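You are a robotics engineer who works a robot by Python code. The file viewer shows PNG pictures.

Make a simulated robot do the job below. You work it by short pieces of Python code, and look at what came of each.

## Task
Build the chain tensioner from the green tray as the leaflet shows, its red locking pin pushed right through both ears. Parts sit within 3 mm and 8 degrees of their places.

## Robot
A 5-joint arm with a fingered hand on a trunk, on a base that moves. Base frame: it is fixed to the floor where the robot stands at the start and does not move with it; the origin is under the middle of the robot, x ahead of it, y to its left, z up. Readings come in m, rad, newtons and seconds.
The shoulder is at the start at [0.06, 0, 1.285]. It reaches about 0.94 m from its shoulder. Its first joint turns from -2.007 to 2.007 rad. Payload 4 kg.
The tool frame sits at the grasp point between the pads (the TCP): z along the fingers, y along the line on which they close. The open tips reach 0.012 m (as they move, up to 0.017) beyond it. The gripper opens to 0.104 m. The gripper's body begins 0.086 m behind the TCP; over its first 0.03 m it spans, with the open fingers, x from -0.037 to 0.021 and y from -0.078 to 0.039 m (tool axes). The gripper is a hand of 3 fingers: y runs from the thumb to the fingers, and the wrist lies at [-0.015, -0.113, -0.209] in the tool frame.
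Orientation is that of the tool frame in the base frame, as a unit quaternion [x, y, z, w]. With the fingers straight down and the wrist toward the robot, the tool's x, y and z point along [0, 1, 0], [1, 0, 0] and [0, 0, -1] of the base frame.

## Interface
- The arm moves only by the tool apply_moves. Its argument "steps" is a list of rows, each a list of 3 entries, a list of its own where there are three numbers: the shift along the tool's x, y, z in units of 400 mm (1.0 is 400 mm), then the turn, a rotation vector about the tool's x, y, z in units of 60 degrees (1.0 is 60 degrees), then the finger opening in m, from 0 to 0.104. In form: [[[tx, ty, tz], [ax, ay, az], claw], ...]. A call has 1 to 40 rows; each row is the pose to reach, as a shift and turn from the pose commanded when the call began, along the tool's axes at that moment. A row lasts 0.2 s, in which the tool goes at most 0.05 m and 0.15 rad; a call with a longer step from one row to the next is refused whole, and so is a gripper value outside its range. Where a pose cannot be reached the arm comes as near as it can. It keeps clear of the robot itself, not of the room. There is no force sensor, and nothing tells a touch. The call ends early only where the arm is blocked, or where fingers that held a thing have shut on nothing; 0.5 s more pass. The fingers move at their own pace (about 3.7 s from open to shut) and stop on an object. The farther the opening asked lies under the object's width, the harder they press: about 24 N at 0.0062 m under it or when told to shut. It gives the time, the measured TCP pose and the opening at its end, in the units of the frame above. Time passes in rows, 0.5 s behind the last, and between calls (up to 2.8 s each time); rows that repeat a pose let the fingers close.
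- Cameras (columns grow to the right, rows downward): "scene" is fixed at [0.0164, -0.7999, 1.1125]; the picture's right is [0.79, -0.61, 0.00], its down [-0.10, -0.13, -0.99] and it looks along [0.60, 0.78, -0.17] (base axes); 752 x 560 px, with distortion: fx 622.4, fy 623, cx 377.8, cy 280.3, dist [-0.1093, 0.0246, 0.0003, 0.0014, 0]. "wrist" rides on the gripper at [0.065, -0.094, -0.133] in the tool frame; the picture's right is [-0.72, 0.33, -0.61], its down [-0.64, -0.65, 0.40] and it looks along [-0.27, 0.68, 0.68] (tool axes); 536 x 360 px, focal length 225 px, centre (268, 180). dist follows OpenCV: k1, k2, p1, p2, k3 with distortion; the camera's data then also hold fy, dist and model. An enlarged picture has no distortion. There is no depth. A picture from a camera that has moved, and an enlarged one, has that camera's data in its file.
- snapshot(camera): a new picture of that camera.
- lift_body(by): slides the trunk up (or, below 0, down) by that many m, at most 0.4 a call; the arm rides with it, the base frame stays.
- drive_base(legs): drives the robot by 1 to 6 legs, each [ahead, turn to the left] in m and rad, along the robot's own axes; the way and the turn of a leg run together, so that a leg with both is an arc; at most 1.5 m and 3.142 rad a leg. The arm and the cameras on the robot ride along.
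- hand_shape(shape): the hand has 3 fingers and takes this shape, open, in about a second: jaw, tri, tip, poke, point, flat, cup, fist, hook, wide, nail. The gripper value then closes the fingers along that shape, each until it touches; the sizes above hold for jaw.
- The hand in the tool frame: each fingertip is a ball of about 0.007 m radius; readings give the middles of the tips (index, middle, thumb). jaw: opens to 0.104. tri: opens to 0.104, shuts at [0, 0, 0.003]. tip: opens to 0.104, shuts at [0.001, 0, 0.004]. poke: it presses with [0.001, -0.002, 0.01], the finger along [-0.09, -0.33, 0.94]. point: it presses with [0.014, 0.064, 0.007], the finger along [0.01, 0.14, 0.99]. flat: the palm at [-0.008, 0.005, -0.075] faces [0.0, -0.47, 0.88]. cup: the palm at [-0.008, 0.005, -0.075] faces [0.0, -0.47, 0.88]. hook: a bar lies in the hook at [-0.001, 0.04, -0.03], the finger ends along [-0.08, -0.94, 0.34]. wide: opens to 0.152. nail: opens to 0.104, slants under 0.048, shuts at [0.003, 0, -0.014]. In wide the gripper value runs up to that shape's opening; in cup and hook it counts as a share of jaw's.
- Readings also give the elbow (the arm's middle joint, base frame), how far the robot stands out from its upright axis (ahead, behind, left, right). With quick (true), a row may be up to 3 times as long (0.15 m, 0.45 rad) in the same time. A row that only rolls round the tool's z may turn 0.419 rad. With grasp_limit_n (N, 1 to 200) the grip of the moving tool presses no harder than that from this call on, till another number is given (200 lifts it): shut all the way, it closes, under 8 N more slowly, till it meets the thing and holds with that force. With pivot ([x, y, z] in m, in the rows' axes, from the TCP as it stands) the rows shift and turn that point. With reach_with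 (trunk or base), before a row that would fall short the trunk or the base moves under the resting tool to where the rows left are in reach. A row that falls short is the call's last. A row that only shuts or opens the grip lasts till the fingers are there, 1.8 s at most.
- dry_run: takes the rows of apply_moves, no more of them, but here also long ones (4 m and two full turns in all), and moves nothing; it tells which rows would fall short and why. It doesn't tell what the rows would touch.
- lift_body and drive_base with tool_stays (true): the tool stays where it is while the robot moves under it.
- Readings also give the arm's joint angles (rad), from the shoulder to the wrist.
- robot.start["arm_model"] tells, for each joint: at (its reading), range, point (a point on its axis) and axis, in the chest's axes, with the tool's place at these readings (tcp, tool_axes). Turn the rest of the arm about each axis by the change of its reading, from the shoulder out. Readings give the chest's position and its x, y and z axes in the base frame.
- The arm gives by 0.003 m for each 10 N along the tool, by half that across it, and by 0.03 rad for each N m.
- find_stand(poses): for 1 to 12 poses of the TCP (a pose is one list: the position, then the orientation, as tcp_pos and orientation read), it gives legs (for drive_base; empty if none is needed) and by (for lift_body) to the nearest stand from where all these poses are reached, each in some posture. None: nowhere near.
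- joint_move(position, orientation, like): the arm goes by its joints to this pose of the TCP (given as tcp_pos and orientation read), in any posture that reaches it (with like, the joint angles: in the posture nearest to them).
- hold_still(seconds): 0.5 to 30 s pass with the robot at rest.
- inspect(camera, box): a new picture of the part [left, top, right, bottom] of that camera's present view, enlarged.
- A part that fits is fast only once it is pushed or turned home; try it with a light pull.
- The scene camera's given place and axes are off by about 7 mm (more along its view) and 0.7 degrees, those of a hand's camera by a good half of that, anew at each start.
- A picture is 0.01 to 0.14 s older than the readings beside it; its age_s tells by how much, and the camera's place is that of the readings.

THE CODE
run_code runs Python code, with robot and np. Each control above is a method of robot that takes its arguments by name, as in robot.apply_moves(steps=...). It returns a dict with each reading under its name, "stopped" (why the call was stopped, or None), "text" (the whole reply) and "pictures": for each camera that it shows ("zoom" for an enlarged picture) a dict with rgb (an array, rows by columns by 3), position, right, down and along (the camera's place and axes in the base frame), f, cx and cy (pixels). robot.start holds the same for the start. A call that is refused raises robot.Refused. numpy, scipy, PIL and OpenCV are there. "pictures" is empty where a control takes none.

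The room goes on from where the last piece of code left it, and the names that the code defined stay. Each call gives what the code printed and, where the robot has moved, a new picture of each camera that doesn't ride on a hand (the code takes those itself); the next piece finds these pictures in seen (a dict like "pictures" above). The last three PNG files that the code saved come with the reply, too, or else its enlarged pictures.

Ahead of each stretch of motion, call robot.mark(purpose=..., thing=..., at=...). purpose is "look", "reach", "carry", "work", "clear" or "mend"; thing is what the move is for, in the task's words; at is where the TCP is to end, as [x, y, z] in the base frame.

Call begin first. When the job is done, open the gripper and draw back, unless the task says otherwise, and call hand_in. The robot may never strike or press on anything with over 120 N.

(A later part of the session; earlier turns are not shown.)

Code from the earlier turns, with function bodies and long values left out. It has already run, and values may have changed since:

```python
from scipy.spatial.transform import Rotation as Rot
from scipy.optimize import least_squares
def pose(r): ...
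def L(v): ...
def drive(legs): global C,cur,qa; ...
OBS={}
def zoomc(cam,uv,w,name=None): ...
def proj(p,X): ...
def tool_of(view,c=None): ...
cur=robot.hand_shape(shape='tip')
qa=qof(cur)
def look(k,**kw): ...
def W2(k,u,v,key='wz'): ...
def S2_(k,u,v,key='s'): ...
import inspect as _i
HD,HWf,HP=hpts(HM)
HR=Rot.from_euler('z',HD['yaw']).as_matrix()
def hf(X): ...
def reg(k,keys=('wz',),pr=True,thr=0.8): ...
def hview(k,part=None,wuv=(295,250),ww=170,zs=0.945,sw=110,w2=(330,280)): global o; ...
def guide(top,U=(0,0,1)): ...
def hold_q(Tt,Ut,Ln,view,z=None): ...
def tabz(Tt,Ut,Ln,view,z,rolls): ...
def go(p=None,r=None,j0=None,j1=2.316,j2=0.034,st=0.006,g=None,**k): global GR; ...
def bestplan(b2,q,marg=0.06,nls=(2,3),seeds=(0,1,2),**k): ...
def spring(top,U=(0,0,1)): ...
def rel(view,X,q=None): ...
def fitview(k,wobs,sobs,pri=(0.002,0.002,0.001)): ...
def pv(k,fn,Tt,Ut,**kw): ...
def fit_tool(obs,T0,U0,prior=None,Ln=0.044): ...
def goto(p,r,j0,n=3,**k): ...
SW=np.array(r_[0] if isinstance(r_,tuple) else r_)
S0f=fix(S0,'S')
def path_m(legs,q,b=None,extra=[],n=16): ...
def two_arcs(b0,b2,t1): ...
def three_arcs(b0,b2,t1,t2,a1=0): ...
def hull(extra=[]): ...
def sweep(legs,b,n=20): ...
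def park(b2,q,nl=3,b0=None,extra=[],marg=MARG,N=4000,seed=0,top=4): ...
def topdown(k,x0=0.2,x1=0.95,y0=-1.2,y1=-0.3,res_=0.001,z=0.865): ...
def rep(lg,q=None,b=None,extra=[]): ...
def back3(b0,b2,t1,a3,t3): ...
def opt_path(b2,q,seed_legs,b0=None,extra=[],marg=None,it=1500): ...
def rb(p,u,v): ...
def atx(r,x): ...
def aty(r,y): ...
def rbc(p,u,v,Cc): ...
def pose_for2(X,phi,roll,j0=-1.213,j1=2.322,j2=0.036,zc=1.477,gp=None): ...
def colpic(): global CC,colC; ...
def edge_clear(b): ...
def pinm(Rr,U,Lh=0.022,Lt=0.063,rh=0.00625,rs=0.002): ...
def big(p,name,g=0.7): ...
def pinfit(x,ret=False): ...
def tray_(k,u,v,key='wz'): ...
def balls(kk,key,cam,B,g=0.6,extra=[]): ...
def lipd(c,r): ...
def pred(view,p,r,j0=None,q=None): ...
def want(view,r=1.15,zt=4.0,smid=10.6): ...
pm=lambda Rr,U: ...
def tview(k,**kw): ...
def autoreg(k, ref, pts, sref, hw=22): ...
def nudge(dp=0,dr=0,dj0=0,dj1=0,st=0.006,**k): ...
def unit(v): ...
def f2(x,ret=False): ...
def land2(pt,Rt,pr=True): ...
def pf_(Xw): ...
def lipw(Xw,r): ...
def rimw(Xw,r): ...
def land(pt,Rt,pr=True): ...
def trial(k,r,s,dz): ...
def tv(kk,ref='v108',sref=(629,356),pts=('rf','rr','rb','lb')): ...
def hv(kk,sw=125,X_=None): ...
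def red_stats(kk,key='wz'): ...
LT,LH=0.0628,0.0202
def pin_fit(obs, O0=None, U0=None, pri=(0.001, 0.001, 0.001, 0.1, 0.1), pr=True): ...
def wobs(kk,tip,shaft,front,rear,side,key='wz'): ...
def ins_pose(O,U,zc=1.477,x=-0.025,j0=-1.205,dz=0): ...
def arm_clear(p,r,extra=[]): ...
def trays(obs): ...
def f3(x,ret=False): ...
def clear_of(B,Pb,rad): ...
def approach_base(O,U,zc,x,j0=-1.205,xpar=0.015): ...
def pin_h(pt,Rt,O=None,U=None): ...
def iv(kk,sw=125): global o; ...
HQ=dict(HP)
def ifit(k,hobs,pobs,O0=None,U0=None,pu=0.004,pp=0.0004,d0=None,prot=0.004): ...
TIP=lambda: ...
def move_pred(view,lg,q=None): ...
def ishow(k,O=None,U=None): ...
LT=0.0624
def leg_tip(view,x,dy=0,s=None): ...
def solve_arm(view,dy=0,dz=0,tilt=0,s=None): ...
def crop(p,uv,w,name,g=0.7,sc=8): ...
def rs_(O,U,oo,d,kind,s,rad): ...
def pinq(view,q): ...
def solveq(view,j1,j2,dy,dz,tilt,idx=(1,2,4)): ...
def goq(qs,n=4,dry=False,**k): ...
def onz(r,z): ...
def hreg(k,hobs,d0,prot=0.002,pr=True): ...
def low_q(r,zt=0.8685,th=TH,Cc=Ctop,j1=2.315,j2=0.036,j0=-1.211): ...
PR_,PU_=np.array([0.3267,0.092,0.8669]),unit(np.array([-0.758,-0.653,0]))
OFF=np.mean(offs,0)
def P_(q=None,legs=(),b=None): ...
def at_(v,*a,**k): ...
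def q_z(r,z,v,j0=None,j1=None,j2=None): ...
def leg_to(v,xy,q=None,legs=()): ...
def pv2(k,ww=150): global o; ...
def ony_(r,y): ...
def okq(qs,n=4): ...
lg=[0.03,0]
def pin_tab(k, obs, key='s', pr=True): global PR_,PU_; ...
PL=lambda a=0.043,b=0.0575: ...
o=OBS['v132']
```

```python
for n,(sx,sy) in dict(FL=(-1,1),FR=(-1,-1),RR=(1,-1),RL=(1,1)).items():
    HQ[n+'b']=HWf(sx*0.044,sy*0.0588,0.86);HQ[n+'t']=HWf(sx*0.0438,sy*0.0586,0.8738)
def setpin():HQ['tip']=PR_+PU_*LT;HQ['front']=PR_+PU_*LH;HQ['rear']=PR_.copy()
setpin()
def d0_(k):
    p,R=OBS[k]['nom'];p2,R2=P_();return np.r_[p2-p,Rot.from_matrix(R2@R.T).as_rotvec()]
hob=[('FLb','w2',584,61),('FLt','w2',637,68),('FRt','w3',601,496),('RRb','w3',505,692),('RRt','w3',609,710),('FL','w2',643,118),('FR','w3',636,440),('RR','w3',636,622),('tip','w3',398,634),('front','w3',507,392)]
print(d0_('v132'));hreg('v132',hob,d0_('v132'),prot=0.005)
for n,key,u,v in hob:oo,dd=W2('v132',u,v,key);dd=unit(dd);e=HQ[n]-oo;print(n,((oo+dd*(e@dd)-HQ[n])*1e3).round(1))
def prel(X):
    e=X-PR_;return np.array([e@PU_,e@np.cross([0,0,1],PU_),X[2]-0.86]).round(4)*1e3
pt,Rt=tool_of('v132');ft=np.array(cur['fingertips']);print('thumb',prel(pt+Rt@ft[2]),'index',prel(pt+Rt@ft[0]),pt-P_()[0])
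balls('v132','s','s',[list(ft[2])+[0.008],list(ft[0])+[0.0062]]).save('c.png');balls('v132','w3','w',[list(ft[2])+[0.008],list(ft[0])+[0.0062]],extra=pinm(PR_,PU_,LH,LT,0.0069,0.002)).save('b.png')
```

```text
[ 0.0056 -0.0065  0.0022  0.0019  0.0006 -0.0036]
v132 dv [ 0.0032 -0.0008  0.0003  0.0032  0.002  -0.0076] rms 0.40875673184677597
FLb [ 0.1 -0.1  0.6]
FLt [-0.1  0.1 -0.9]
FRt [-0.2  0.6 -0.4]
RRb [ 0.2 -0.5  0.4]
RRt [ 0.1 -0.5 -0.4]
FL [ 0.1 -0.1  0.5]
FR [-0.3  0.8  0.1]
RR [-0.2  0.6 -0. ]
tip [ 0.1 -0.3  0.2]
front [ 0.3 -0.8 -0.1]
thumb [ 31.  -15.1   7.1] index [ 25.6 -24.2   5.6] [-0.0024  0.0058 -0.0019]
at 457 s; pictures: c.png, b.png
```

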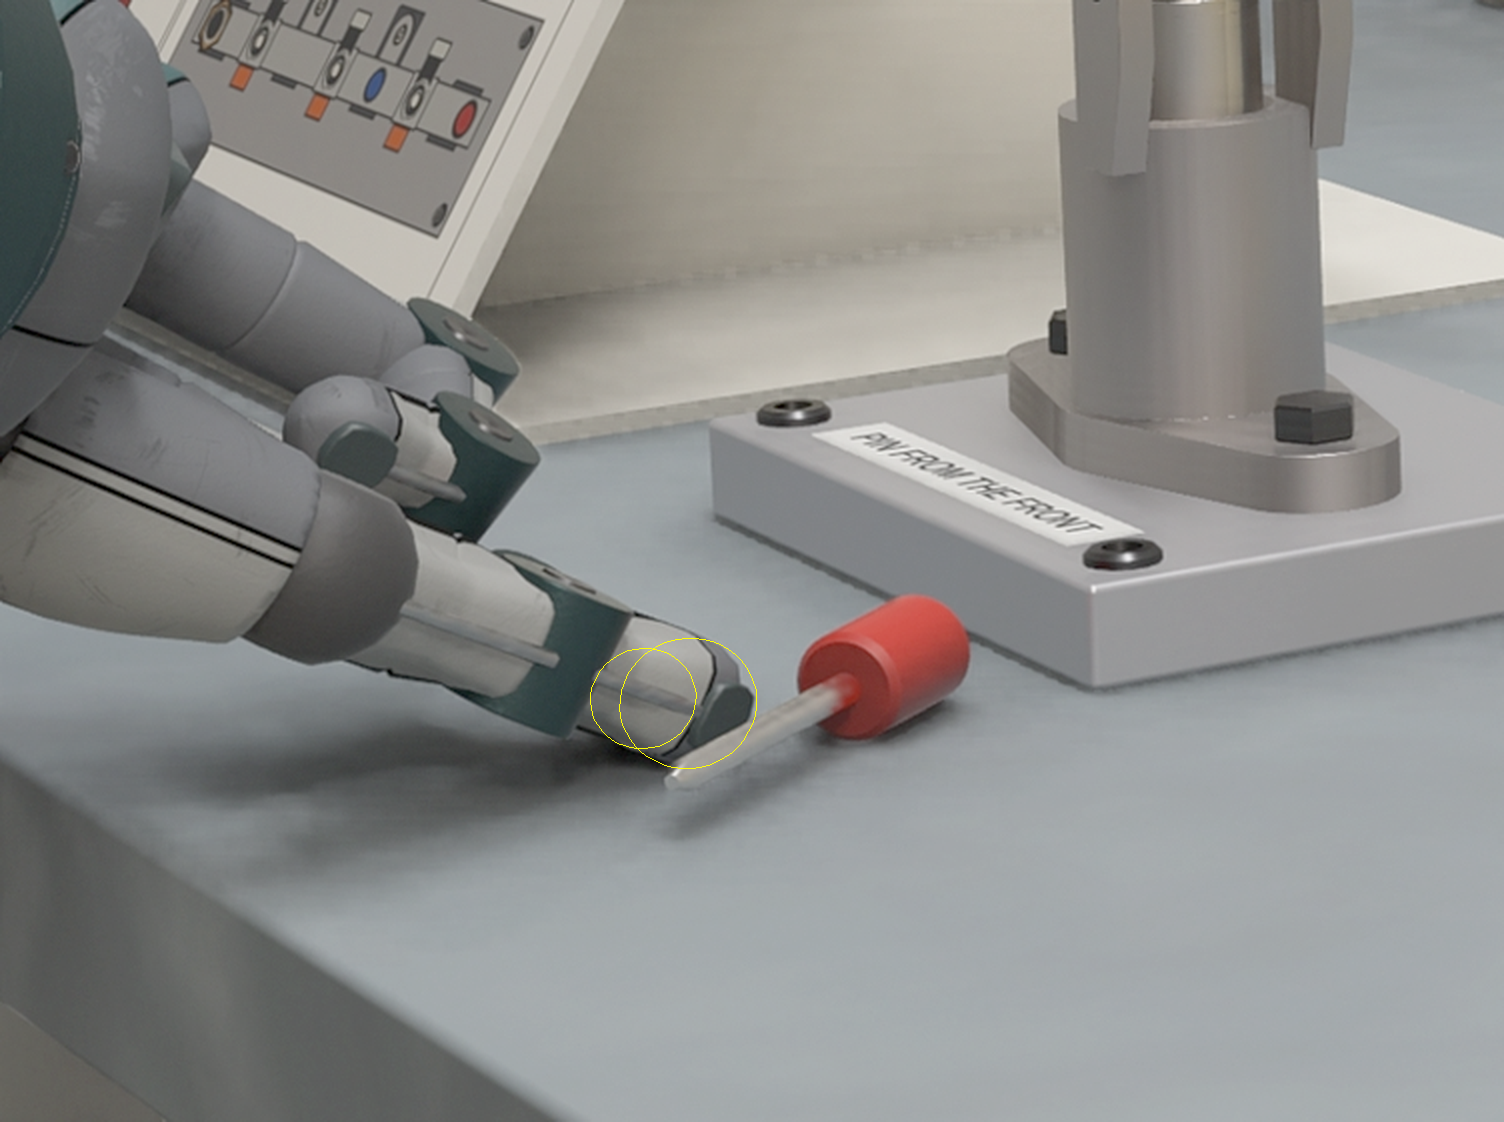

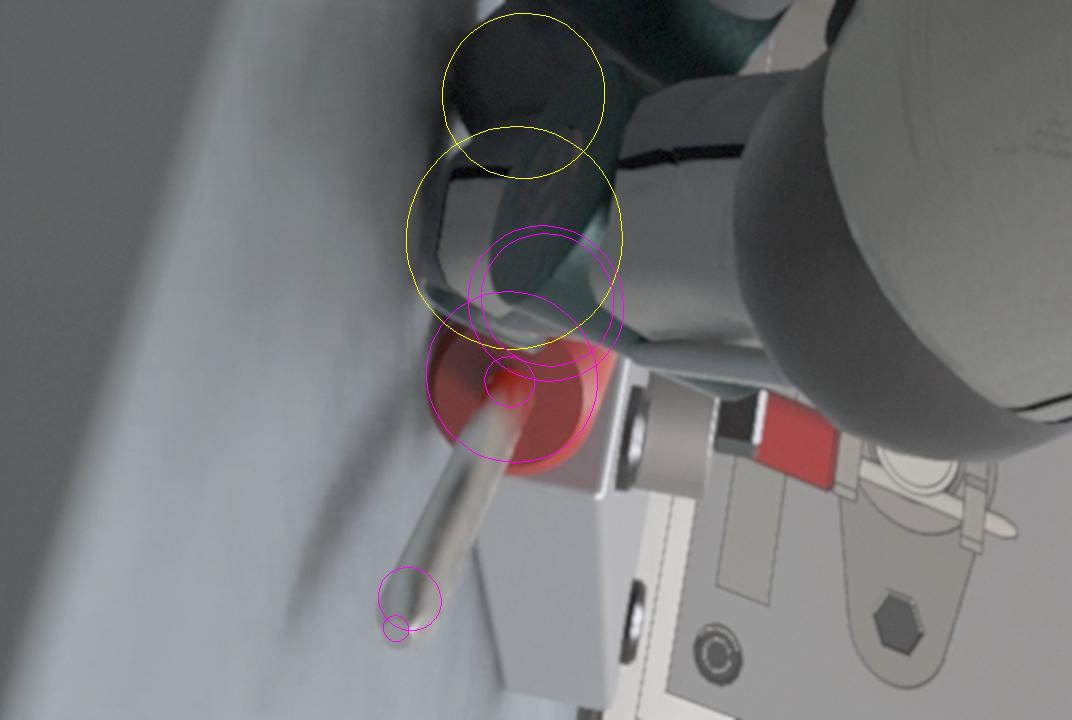

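```python
def setoff(k):
    global OFF
    OFF=np.zeros(6);p,R=P_();pt,Rt=tool_of(k);OFF=np.r_[pt-p,Rot.from_matrix(Rt@R.T).as_rotvec()];print('OFF',OFF.round(4),'vs reading',(pt-cur['tcp_pos']).round(4))
setoff('v132')
def PP(s,l):return PR_+PU_*s*1e-3+np.cross([0,0,1],PU_)*l*1e-3
THc=np.array([-0.001,-0.008,0.0035]);IXc=np.array([0.002,0.0025,0.0035])
q=q_z(qa[4],at_(THc)[2]+0.0028,THc,j1=2.3185,j2=0.036)
robot.mark(purpose='mend',thing='red locking pin',at=L(PP(74,-3)+[0,0.008,0.004]))
if goq([q],n=2):
    l1=leg_to(THc,PP(77,-14));l2=leg_to(THc,PP(75,-4),legs=[l1]);print(l1,l2)
    drive([l1,l2])
def pv3(k):
    global o
    o=look(k,wuv=(260,248),ww=105,suv=proj(S0f,np.r_[(PR_+PU_*0.02)[:2],0.875]),sw=125);o['w2']=zoomc('wrist',(265,220),200);o['w3']=o['wz']
    big(o['w2'],'a.png',0.7);big(o['wz'],'b.png',0.6);big(o['s'],'c.png',0.7);print('thumb',prel(at_(THc)),cur['fingertips'])
pv3('v133')
```

```text
OFF [-0.0002  0.0007 -0.0016  0.0037  0.003  -0.0074] vs reading [ 0.0027 -0.0023 -0.0015]
every row is in reach
[-1.211  2.321  0.031 -0.374 -0.998] pitch 23.3 [0.3047, 0.0741, 0.8716] 0.0 []
dq err [ 0.      0.0025 -0.005   0.0051  0.002 ] None
[-0.0975 -0.1345] [ 0.0101 -0.0002]
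drive [-0.3695, -0.2983, -0.632] [-1.211  2.316  0.037 -0.375 -0.998] [0.2825, 0.0365, 0.8719] [] dt 2.3
thumb [76.8 -5.7  9.3] [[0.0018, 0.0025, 0.0034], [-0.0083, -0.0043, -0.0472], [-0.001, -0.0079, 0.0027]]
at 464 s; pictures: scene, a.png, b.png, c.png
```

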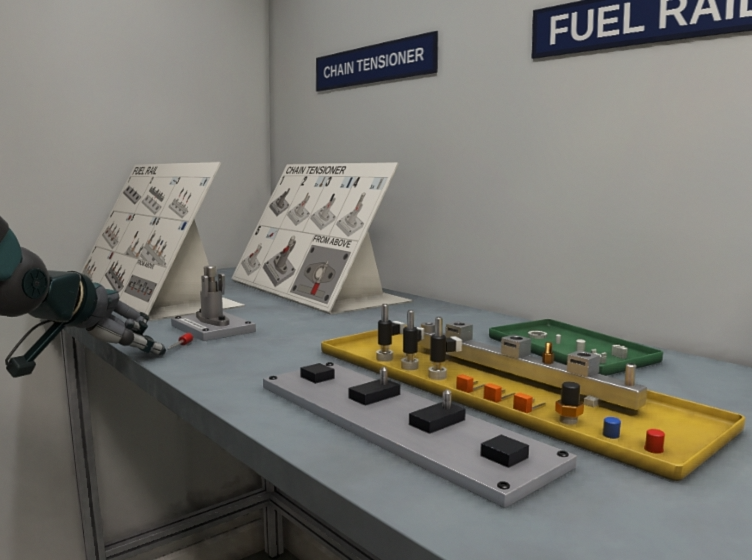

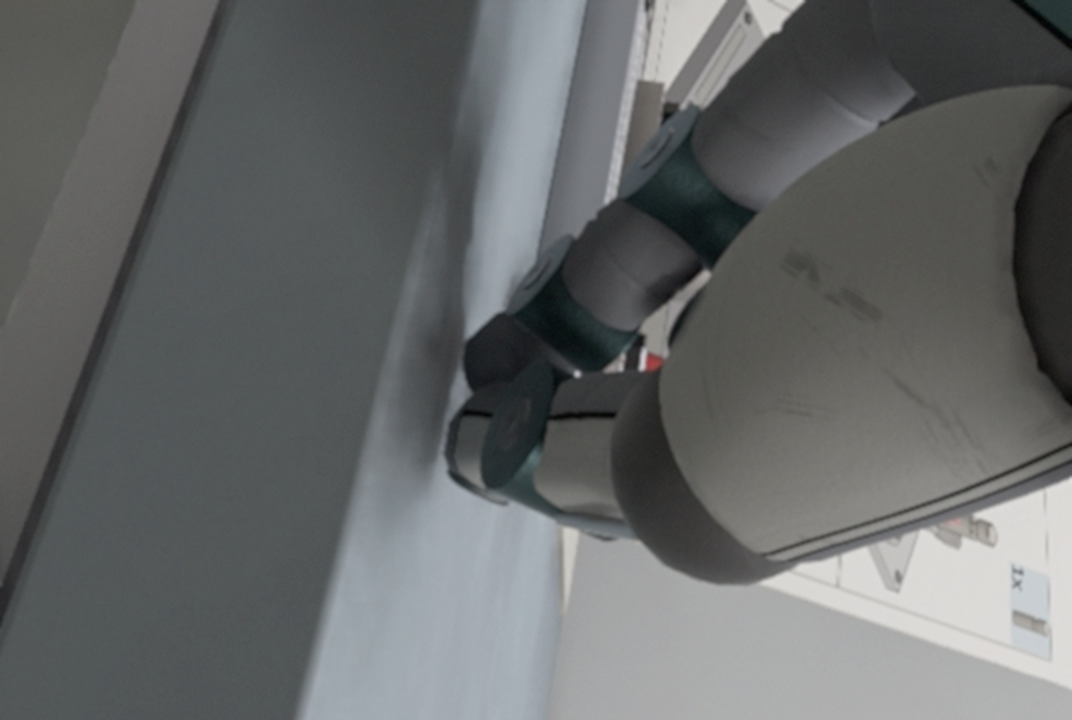

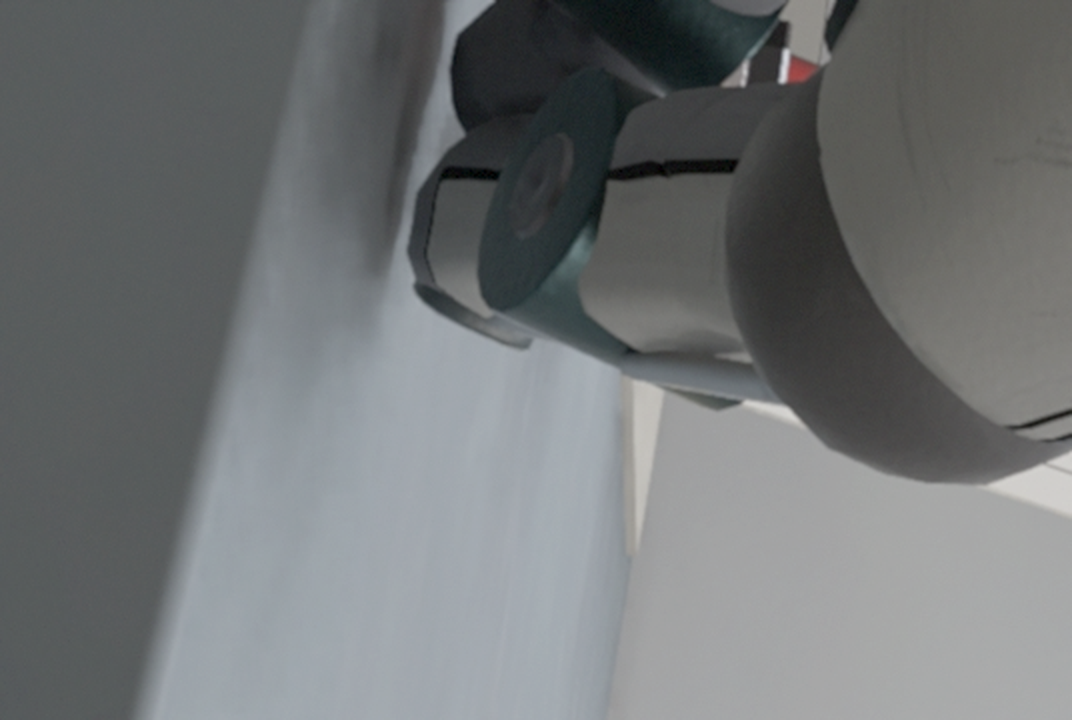

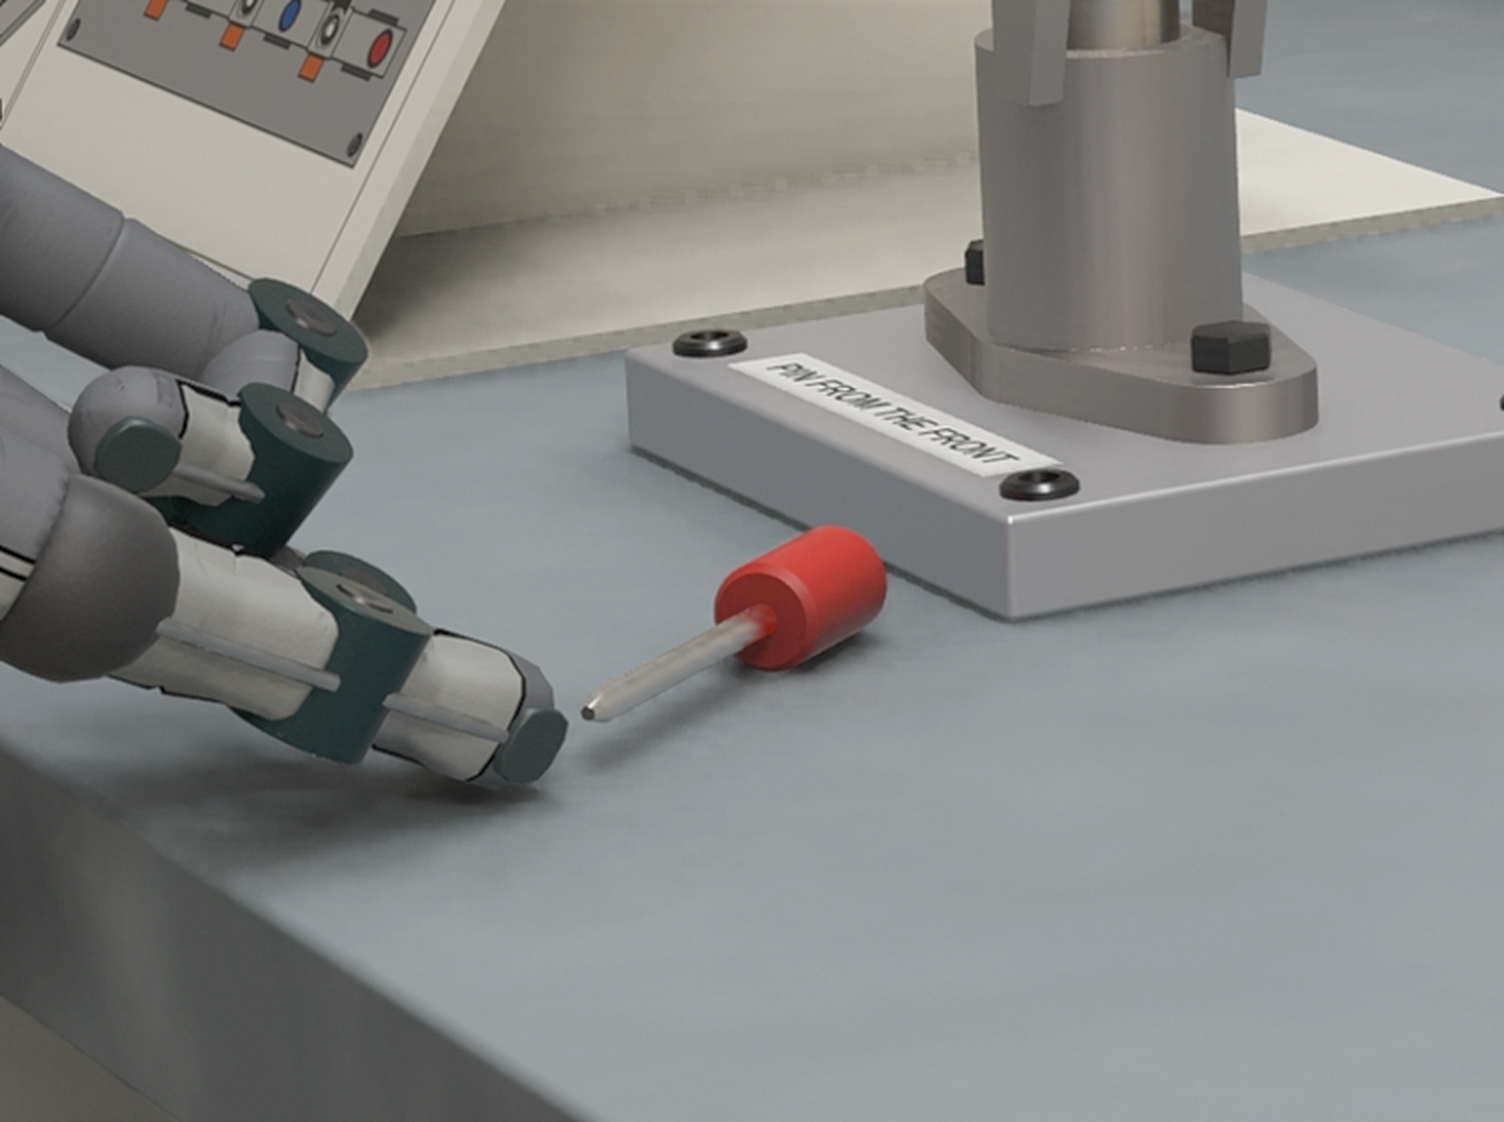

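```python
pin_tab('v133',[(588,713,'c',LT,0),(759,622,'c',LH,0),(834,526,'r',0.001,0.0069),(887,582,'r',0.001,0.0069),(714,608,'r',LH-0.001,0.0069),(769,670,'r',LH-0.001,0.0069)])
for z in [0.868,0.869,0.870]:print(prel(onz(S2_('v133',500,722),z)))
pt,Rt=pose(cur);print(prel(pt+[0.0027,-0.0023,-0.0012]+Rt@THc),prel(pt+[0.0027,-0.0023,-0.0012]+Rt@IXc))
```

```text
rear [0.3428 0.0737 0.8669] hf [-0.062  -0.0475  0.8669] az 222.3 (housing 218.5) res [ 0.11 -0.06 -0.07 -0.26  0.16  0.26  0.06  0.15 -0.04 -0.13]
[70.9 -6.4  8. ]
[74.  -4.5  9. ]
[77.  -2.7 10. ]
[73.7 -2.5  8. ] [ 65.8 -10.    7.4]
at 464 s; pictures: none, as the robot has not moved
```

```python
OFF[:2]+=(PP(74,-3.5)-at_(THc))[:2]
l1=leg_to(THc,PP(72.8,1.5));l2=leg_to(THc,PP(64,2),legs=[l1]);l3=leg_to(THc,PP(56,2),legs=[l1,l2]);print(l1,l2,l3)
robot.mark(purpose='mend',thing='red locking pin',at=L(P_(None,[l1,l2,l3])[0]))
drive([l1,l2,l3]);pv3('v134')
```

```text
[0.0055 0.0005] [0.0188 0.0254] [0.0169 0.0232]
drive [-0.3331, -0.3218, -0.581] [-1.211  2.316  0.037 -0.375 -0.998] [0.2978, 0.0453, 0.8741] [] dt 6.7
thumb [53.7  2.4  9.3] [[0.0021, 0.0039, 0.0038], [-0.0091, -0.0036, -0.0517], [-0.002, -0.0065, 0.0036]]
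at 467 s; pictures: scene, a.png, b.png, c.png
```

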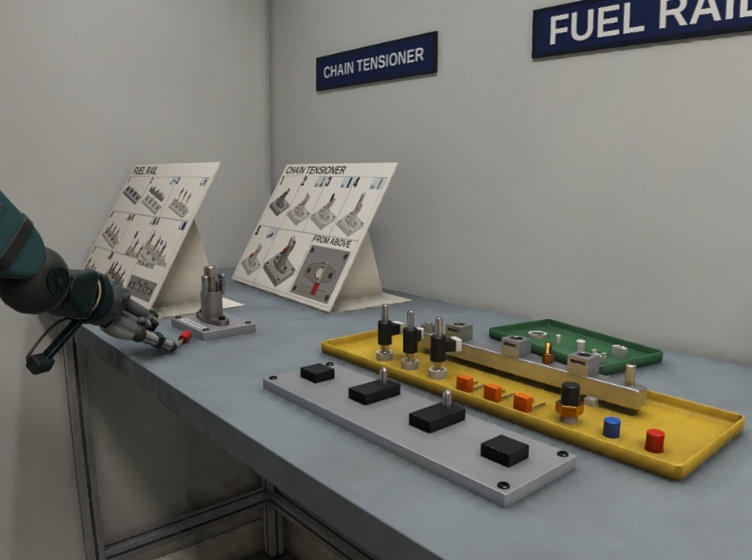

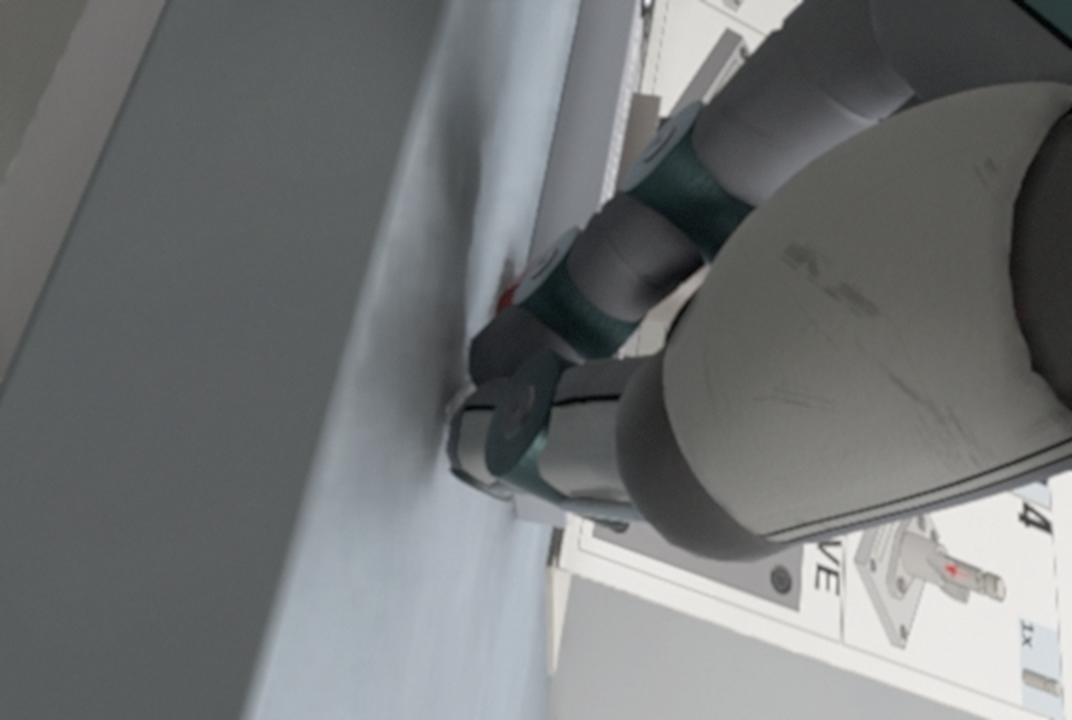

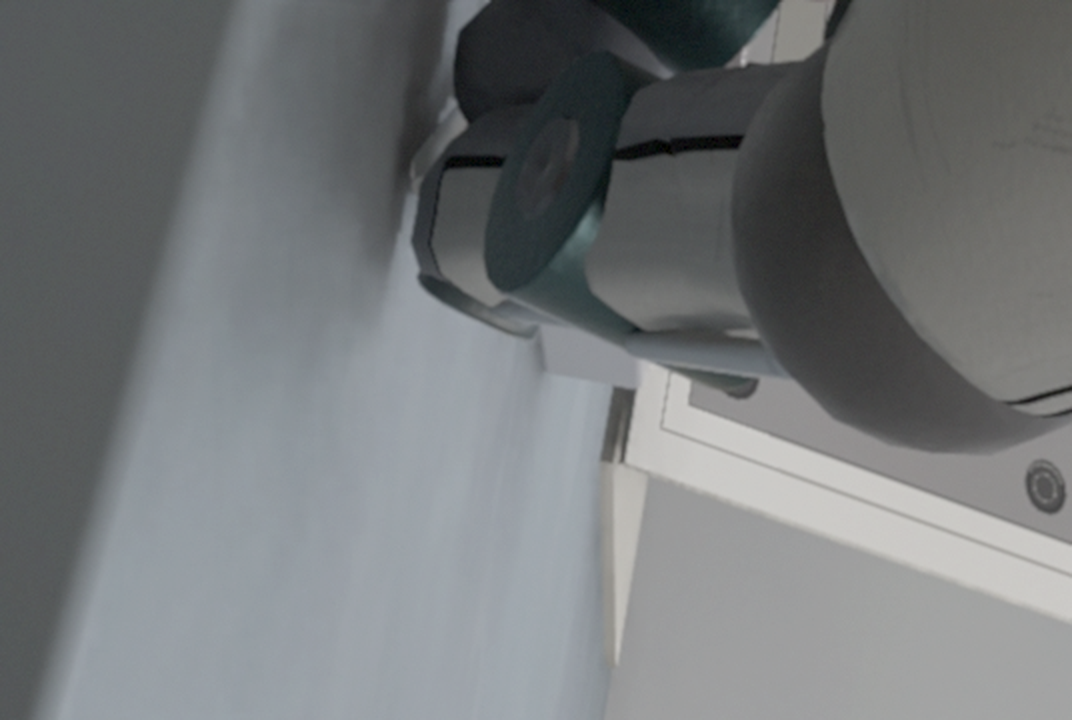

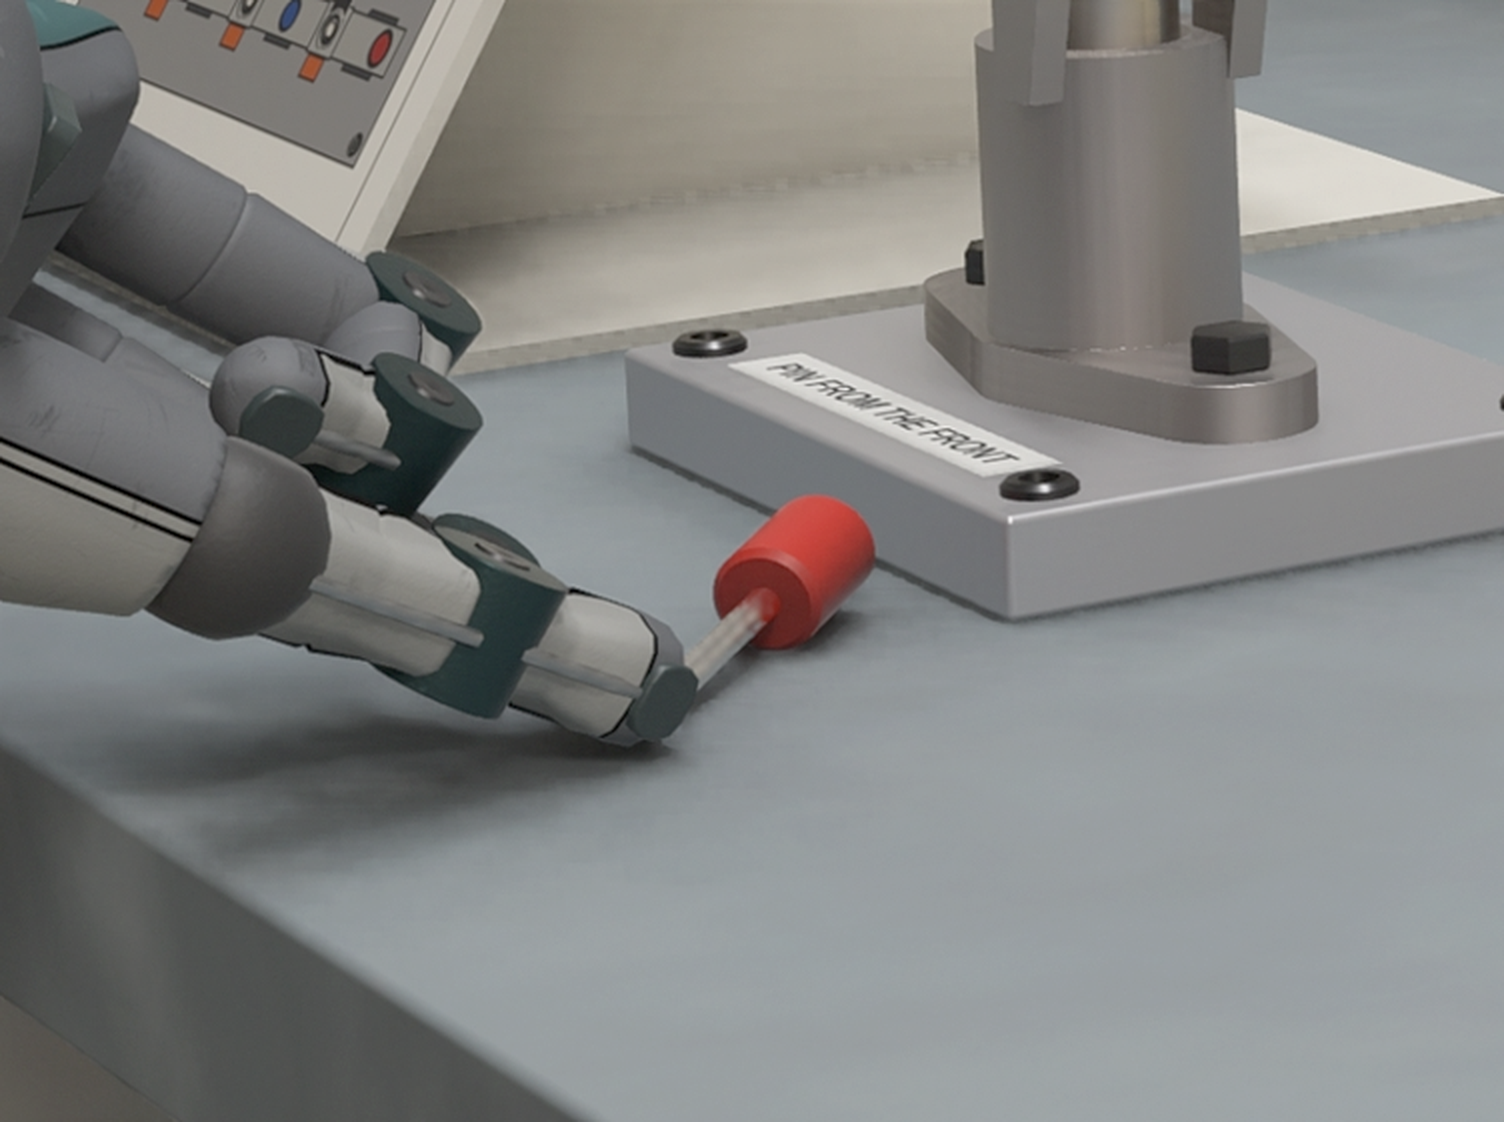

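```python
def pin_tab2(k,obs,tilt=0.0,key='s',x0=None):
    global PR_,PU_
    def mk(x):
        U=np.array([np.cos(x[2])*np.cos(tilt),np.sin(x[2])*np.cos(tilt),-np.sin(tilt)]);return np.array([x[0],x[1],0.86+0.0069*np.cos(tilt)+LH*np.sin(tilt)]),U
    def f(x):
        O,U=mk(x);r=[]
        for u,v,kind,s,rad in obs:oo,dd=S2_(k,u,v,key);r+=rs_(O,U,oo,unit(dd),kind,s,rad)
        return np.array(r)*1e3
    s=least_squares(f,[PR_[0],PR_[1],np.arctan2(PU_[1],PU_[0])] if x0 is None else x0,x_scale=[1e-3,1e-3,0.02]);O,U=mk(s.x);PR_,PU_=np.r_[O[:2],0.8669],unit(np.r_[U[:2],0])
    print('rear',PR_.round(4),'hf',hf(PR_).round(4),'az %.1f (housing %.1f)'%(np.degrees(s.x[2])%360,np.degrees(s.x[2]-0.0666)%360),'res',s.fun.round(2));return O,U
O,U=pin_tab2('v134',[(760,604,'c',LH,0),(822,494,'r',0.001,0.0069),(875,548,'r',0.001,0.0069),(713,590,'r',LH-0.001,0.0069),(772,649,'r',LH-0.001,0.0069),(688,650,'s',0,0.002),(702,687,'s',0,0.002)],tilt=0.135)
pt,Rt=pose(cur);print(prel(pt+[0.0027,-0.0023,-0.0012]+Rt@THc),prel(at_(THc)),prel(onz(S2_('v134',630,679),0.869)))
balls('v134','s','s',[],extra=pinm(O,U,LH,LT,0.0069,0.002)).save('c.png')
```

```text
rear [0.3444 0.0824 0.8669] hf [-0.0598 -0.039   0.8669] az 226.8 (housing 223.0) res [-0.1   0.09  0.21 -0.02  0.03 -0.15 -0.19  0.17  0.21]
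[63.5  1.9 10.3] [61.1  2.9  9.3] [61.7  1.7  9. ]
at 467 s; pictures: c.png
```

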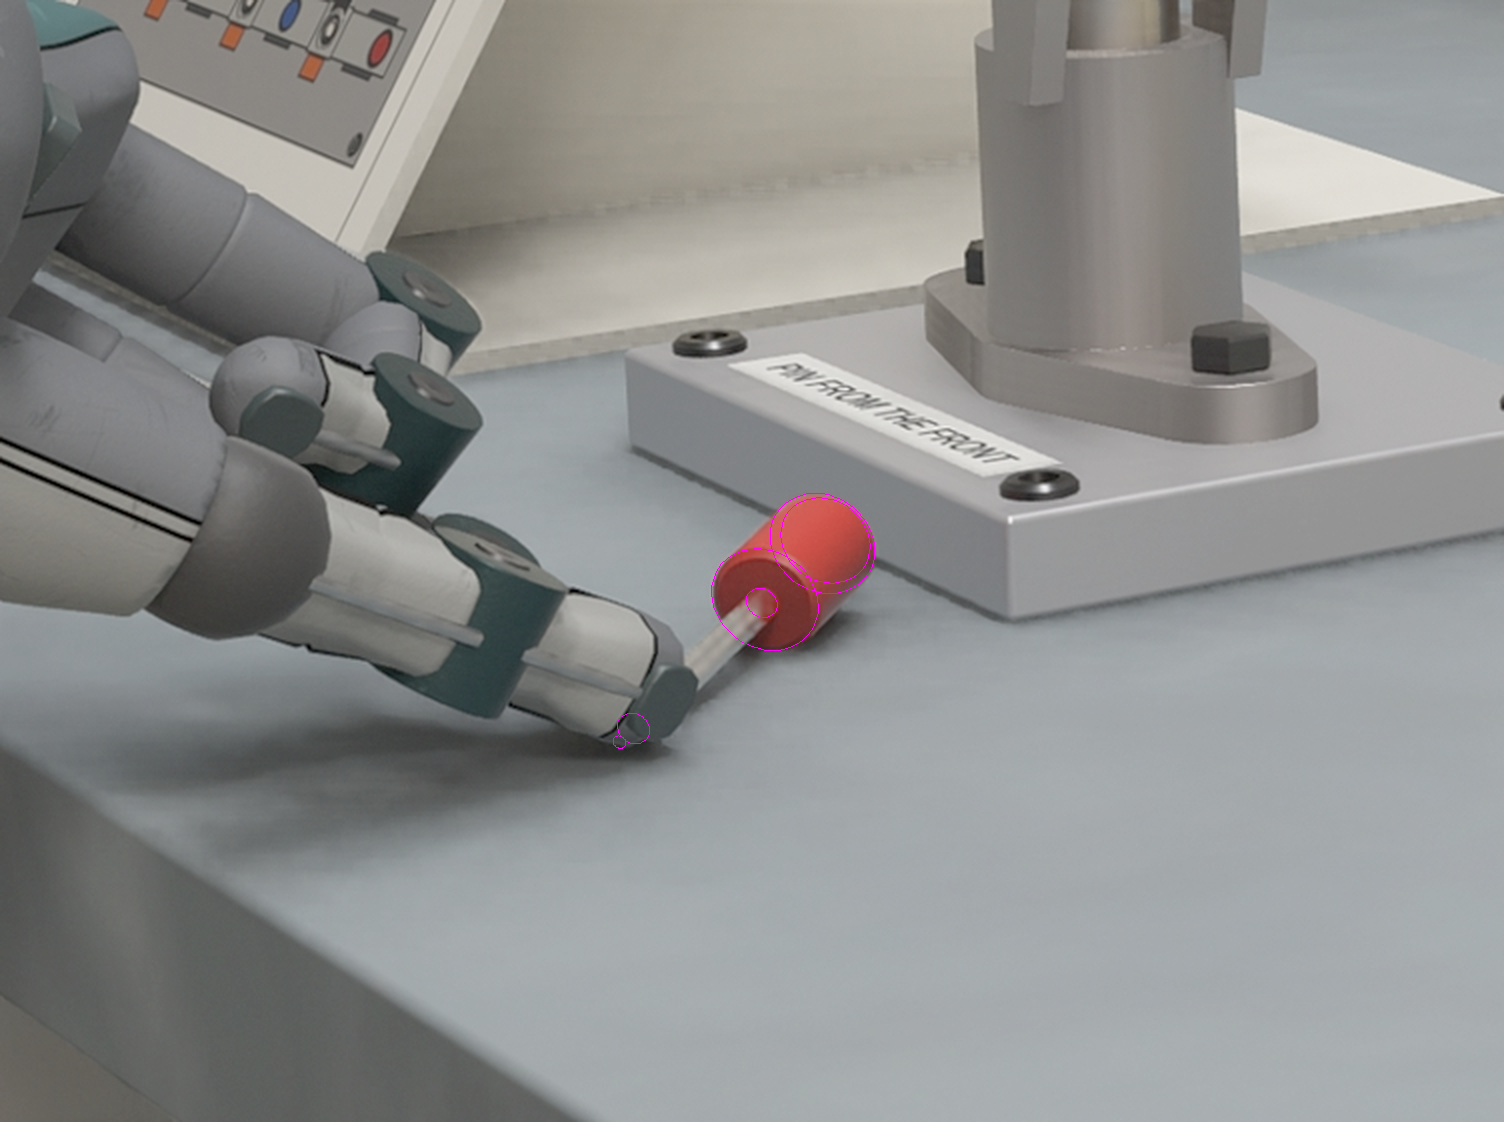

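```python
OFF[:2]+=(PP(62,2)-at_(THc))[:2]
l1=leg_to(THc,PP(53,12));print(l1)
robot.mark(purpose='mend',thing='red locking pin',at=L(P_(None,[l1])[0]))
drive([l1]);pv3('v135')
```

```text
[0.0251 0.021 ]
drive [-0.3124, -0.3363, -0.56] [-1.211  2.318  0.035 -0.375 -0.998] [0.3112, 0.0441, 0.8737] [] dt 2.2
thumb [54.5 12.3  8.8] [[0.0024, 0.0051, 0.0038], [-0.0094, -0.0042, -0.0526], [-0.0023, -0.0059, 0.0037]]
at 469 s; pictures: scene, a.png, b.png, c.png
```

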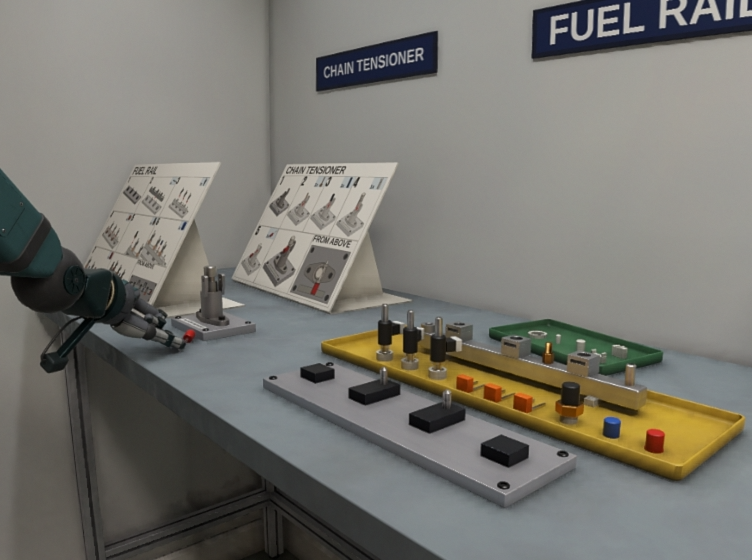

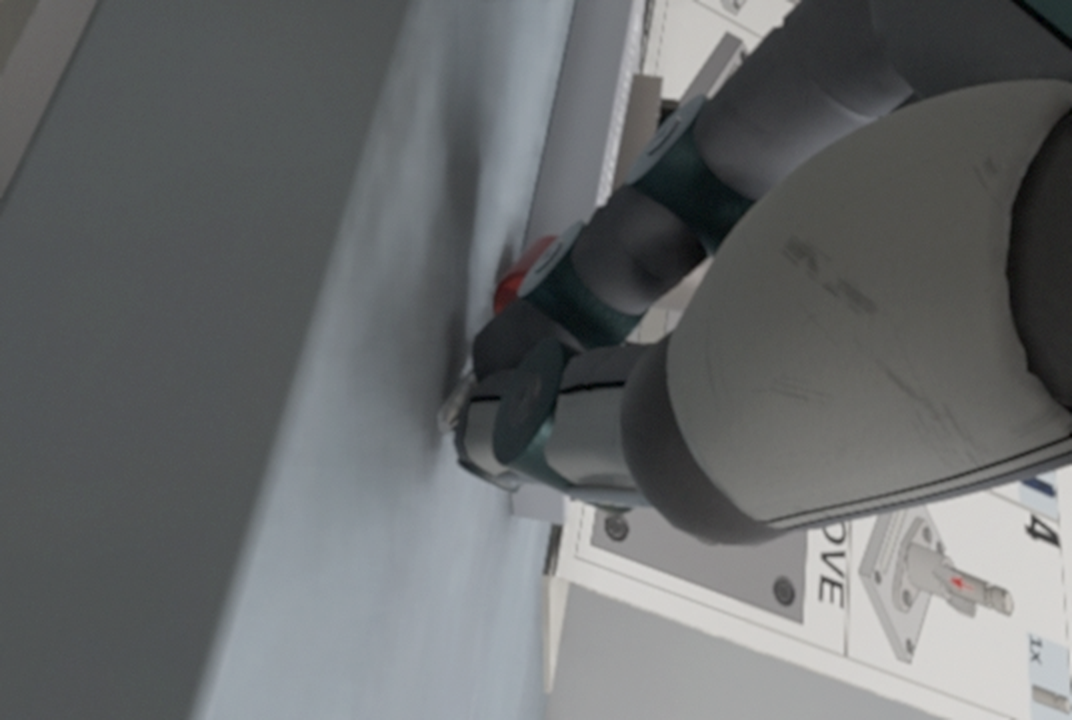

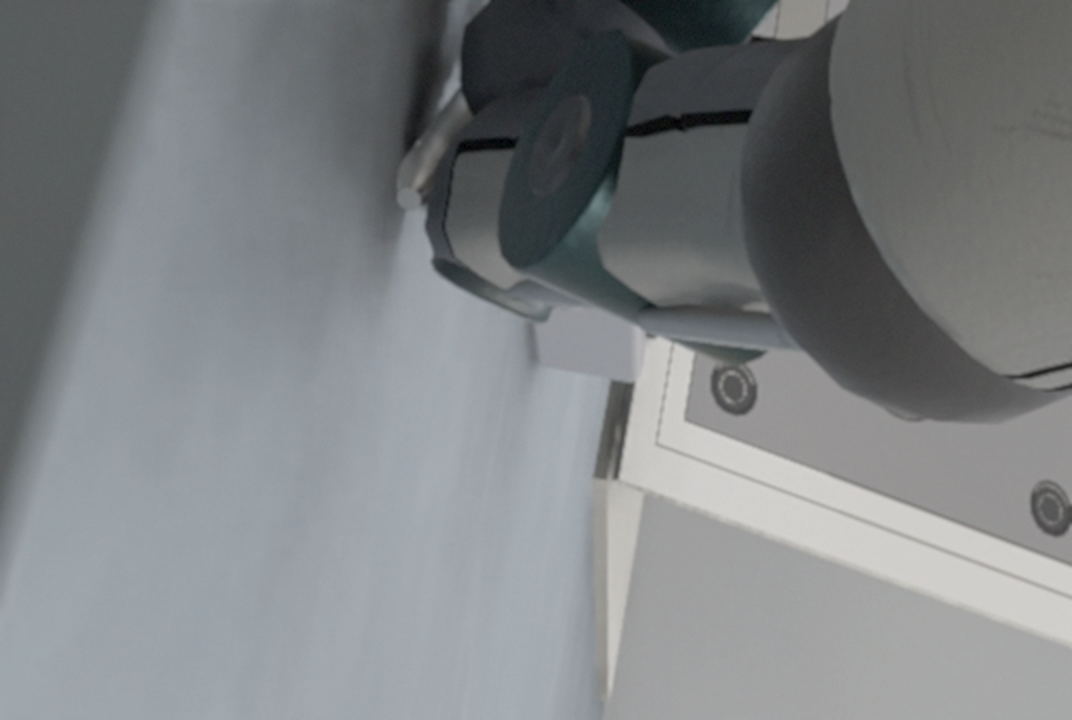

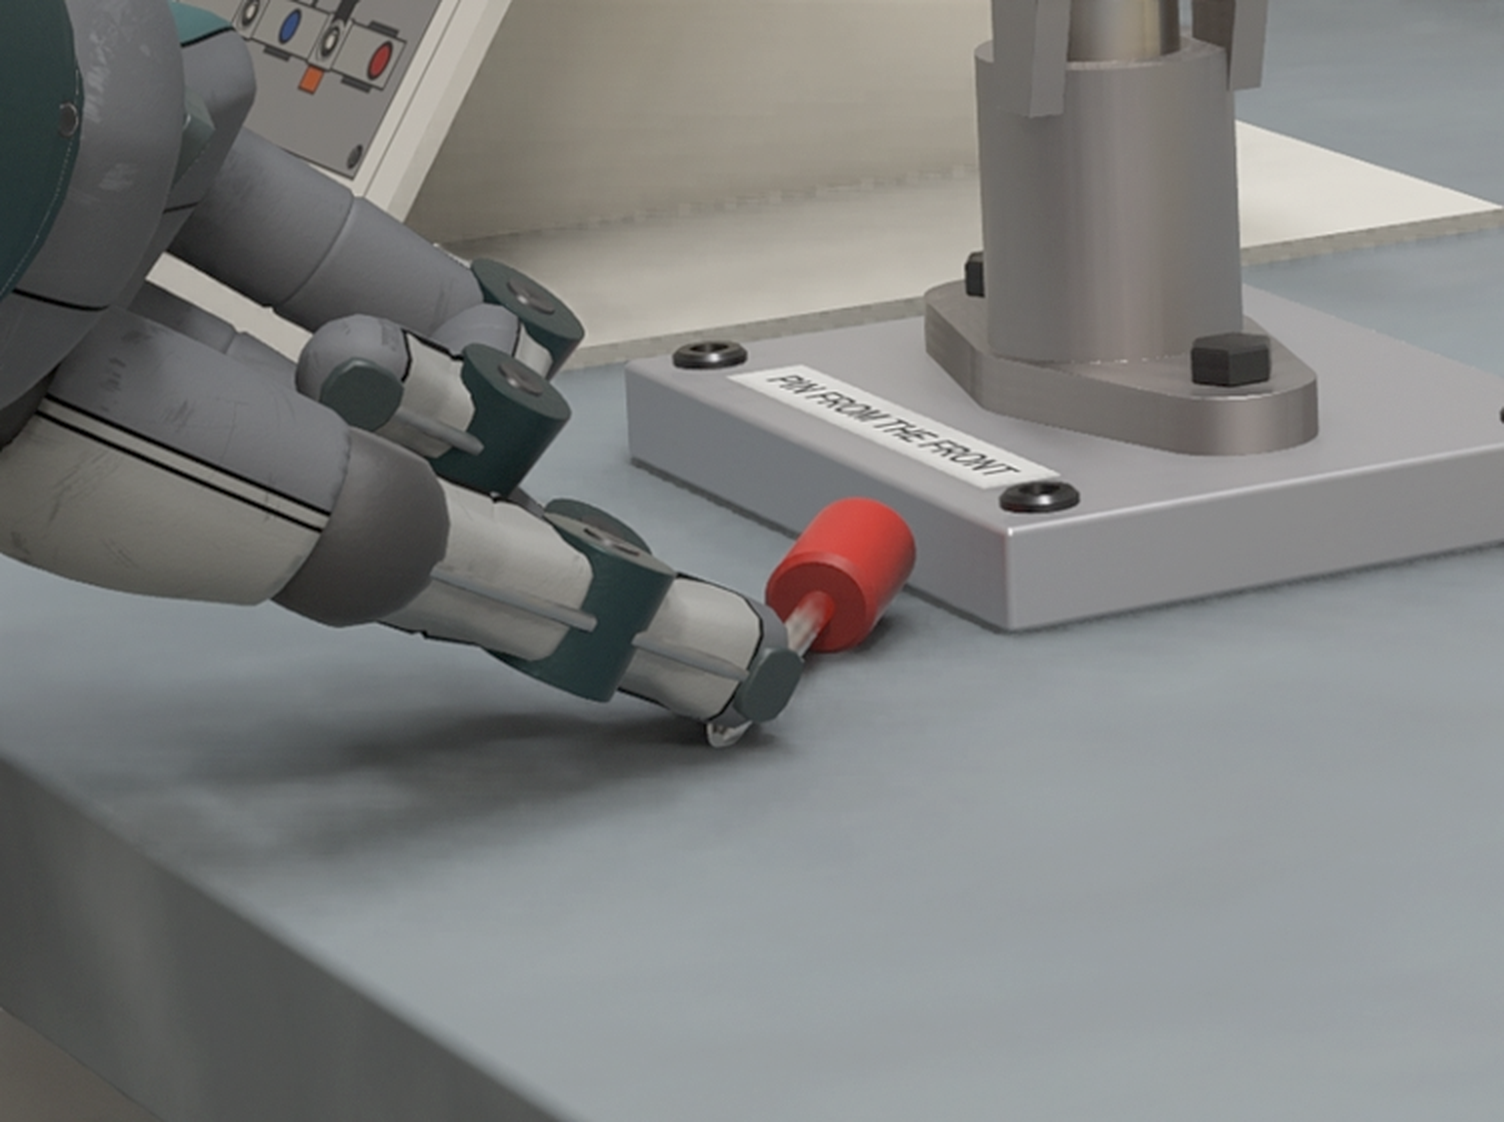

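```python
O,U=pin_tab2('v135',[(817,606,'c',LH,0),(862,497,'r',0.001,0.0069),(915,550,'r',0.001,0.0069),(765,595,'r',LH-0.001,0.0069),(825,651,'r',LH-0.001,0.0069),(717,740,'c',LT,0)],tilt=0.135)
pt,Rt=pose(cur);print(prel(pt+[0.0027,-0.0023,-0.0012]+Rt@THc),prel(at_(THc)),prel(onz(S2_('v135',735,662),0.8715)))
def rimwall():
    u=PU_@HR;l=np.cross([0,0,1],u);r=hf(PR_)+l*0.0069;t=(-0.044-r[0])/l[0];print('rim',r.round(4),'rolls %.1f mm to y %.1f'%(t*1e3,(r+l*t)[1]*1e3))
rimwall()
```

```text
rear [0.3501 0.0845 0.8669] hf [-0.054  -0.0372  0.8669] az 233.2 (housing 229.3) res [-0.21  0.1   0.08 -0.19  0.04 -0.03 -0.06  0.31 -0.12 -0.04]
[61.2  3.1  9.9] [60.7  2.9  8.8] [62.8  3.  11.5]
rim [-0.0487 -0.0417  0.8669] rolls 6.2 mm to y -45.8
at 469 s; pictures: none, as the robot has not moved
```

```python
OFF[:2]+=(PP(61.5,3)-at_(THc))[:2]
def legs_thru(v,pts):
    lgs=[]
    for x,y in pts:lgs.append(leg_to(v,HWf(x*1e-3,y*1e-3,0.87),legs=lgs))
    print(np.round(lgs,4).tolist());return lgs
lgs=legs_thru(THc,[(-69.5,-100.5),(-48.5,-106.5)])
robot.mark(purpose='mend',thing='red locking pin',at=L(P_(None,lgs)[0]))
drive(lgs);PU_=unit(np.array([0.06,-1,0]));pv3('v136')
```

```text
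[[0.0288, 0.0033], [0.0345, 0.0214]]
drive [-0.2599, -0.3683, -0.534] [-1.211  2.316  0.037 -0.375 -0.998] [0.3546, 0.0256, 0.8735] [] dt 2.1
thumb [66.9  4.6  9.3] [[0.0024, 0.0051, 0.0038], [-0.0094, -0.0042, -0.0526], [-0.0011, -0.0053, 0.0021]]
at 471 s; pictures: scene, a.png, b.png, c.png
```

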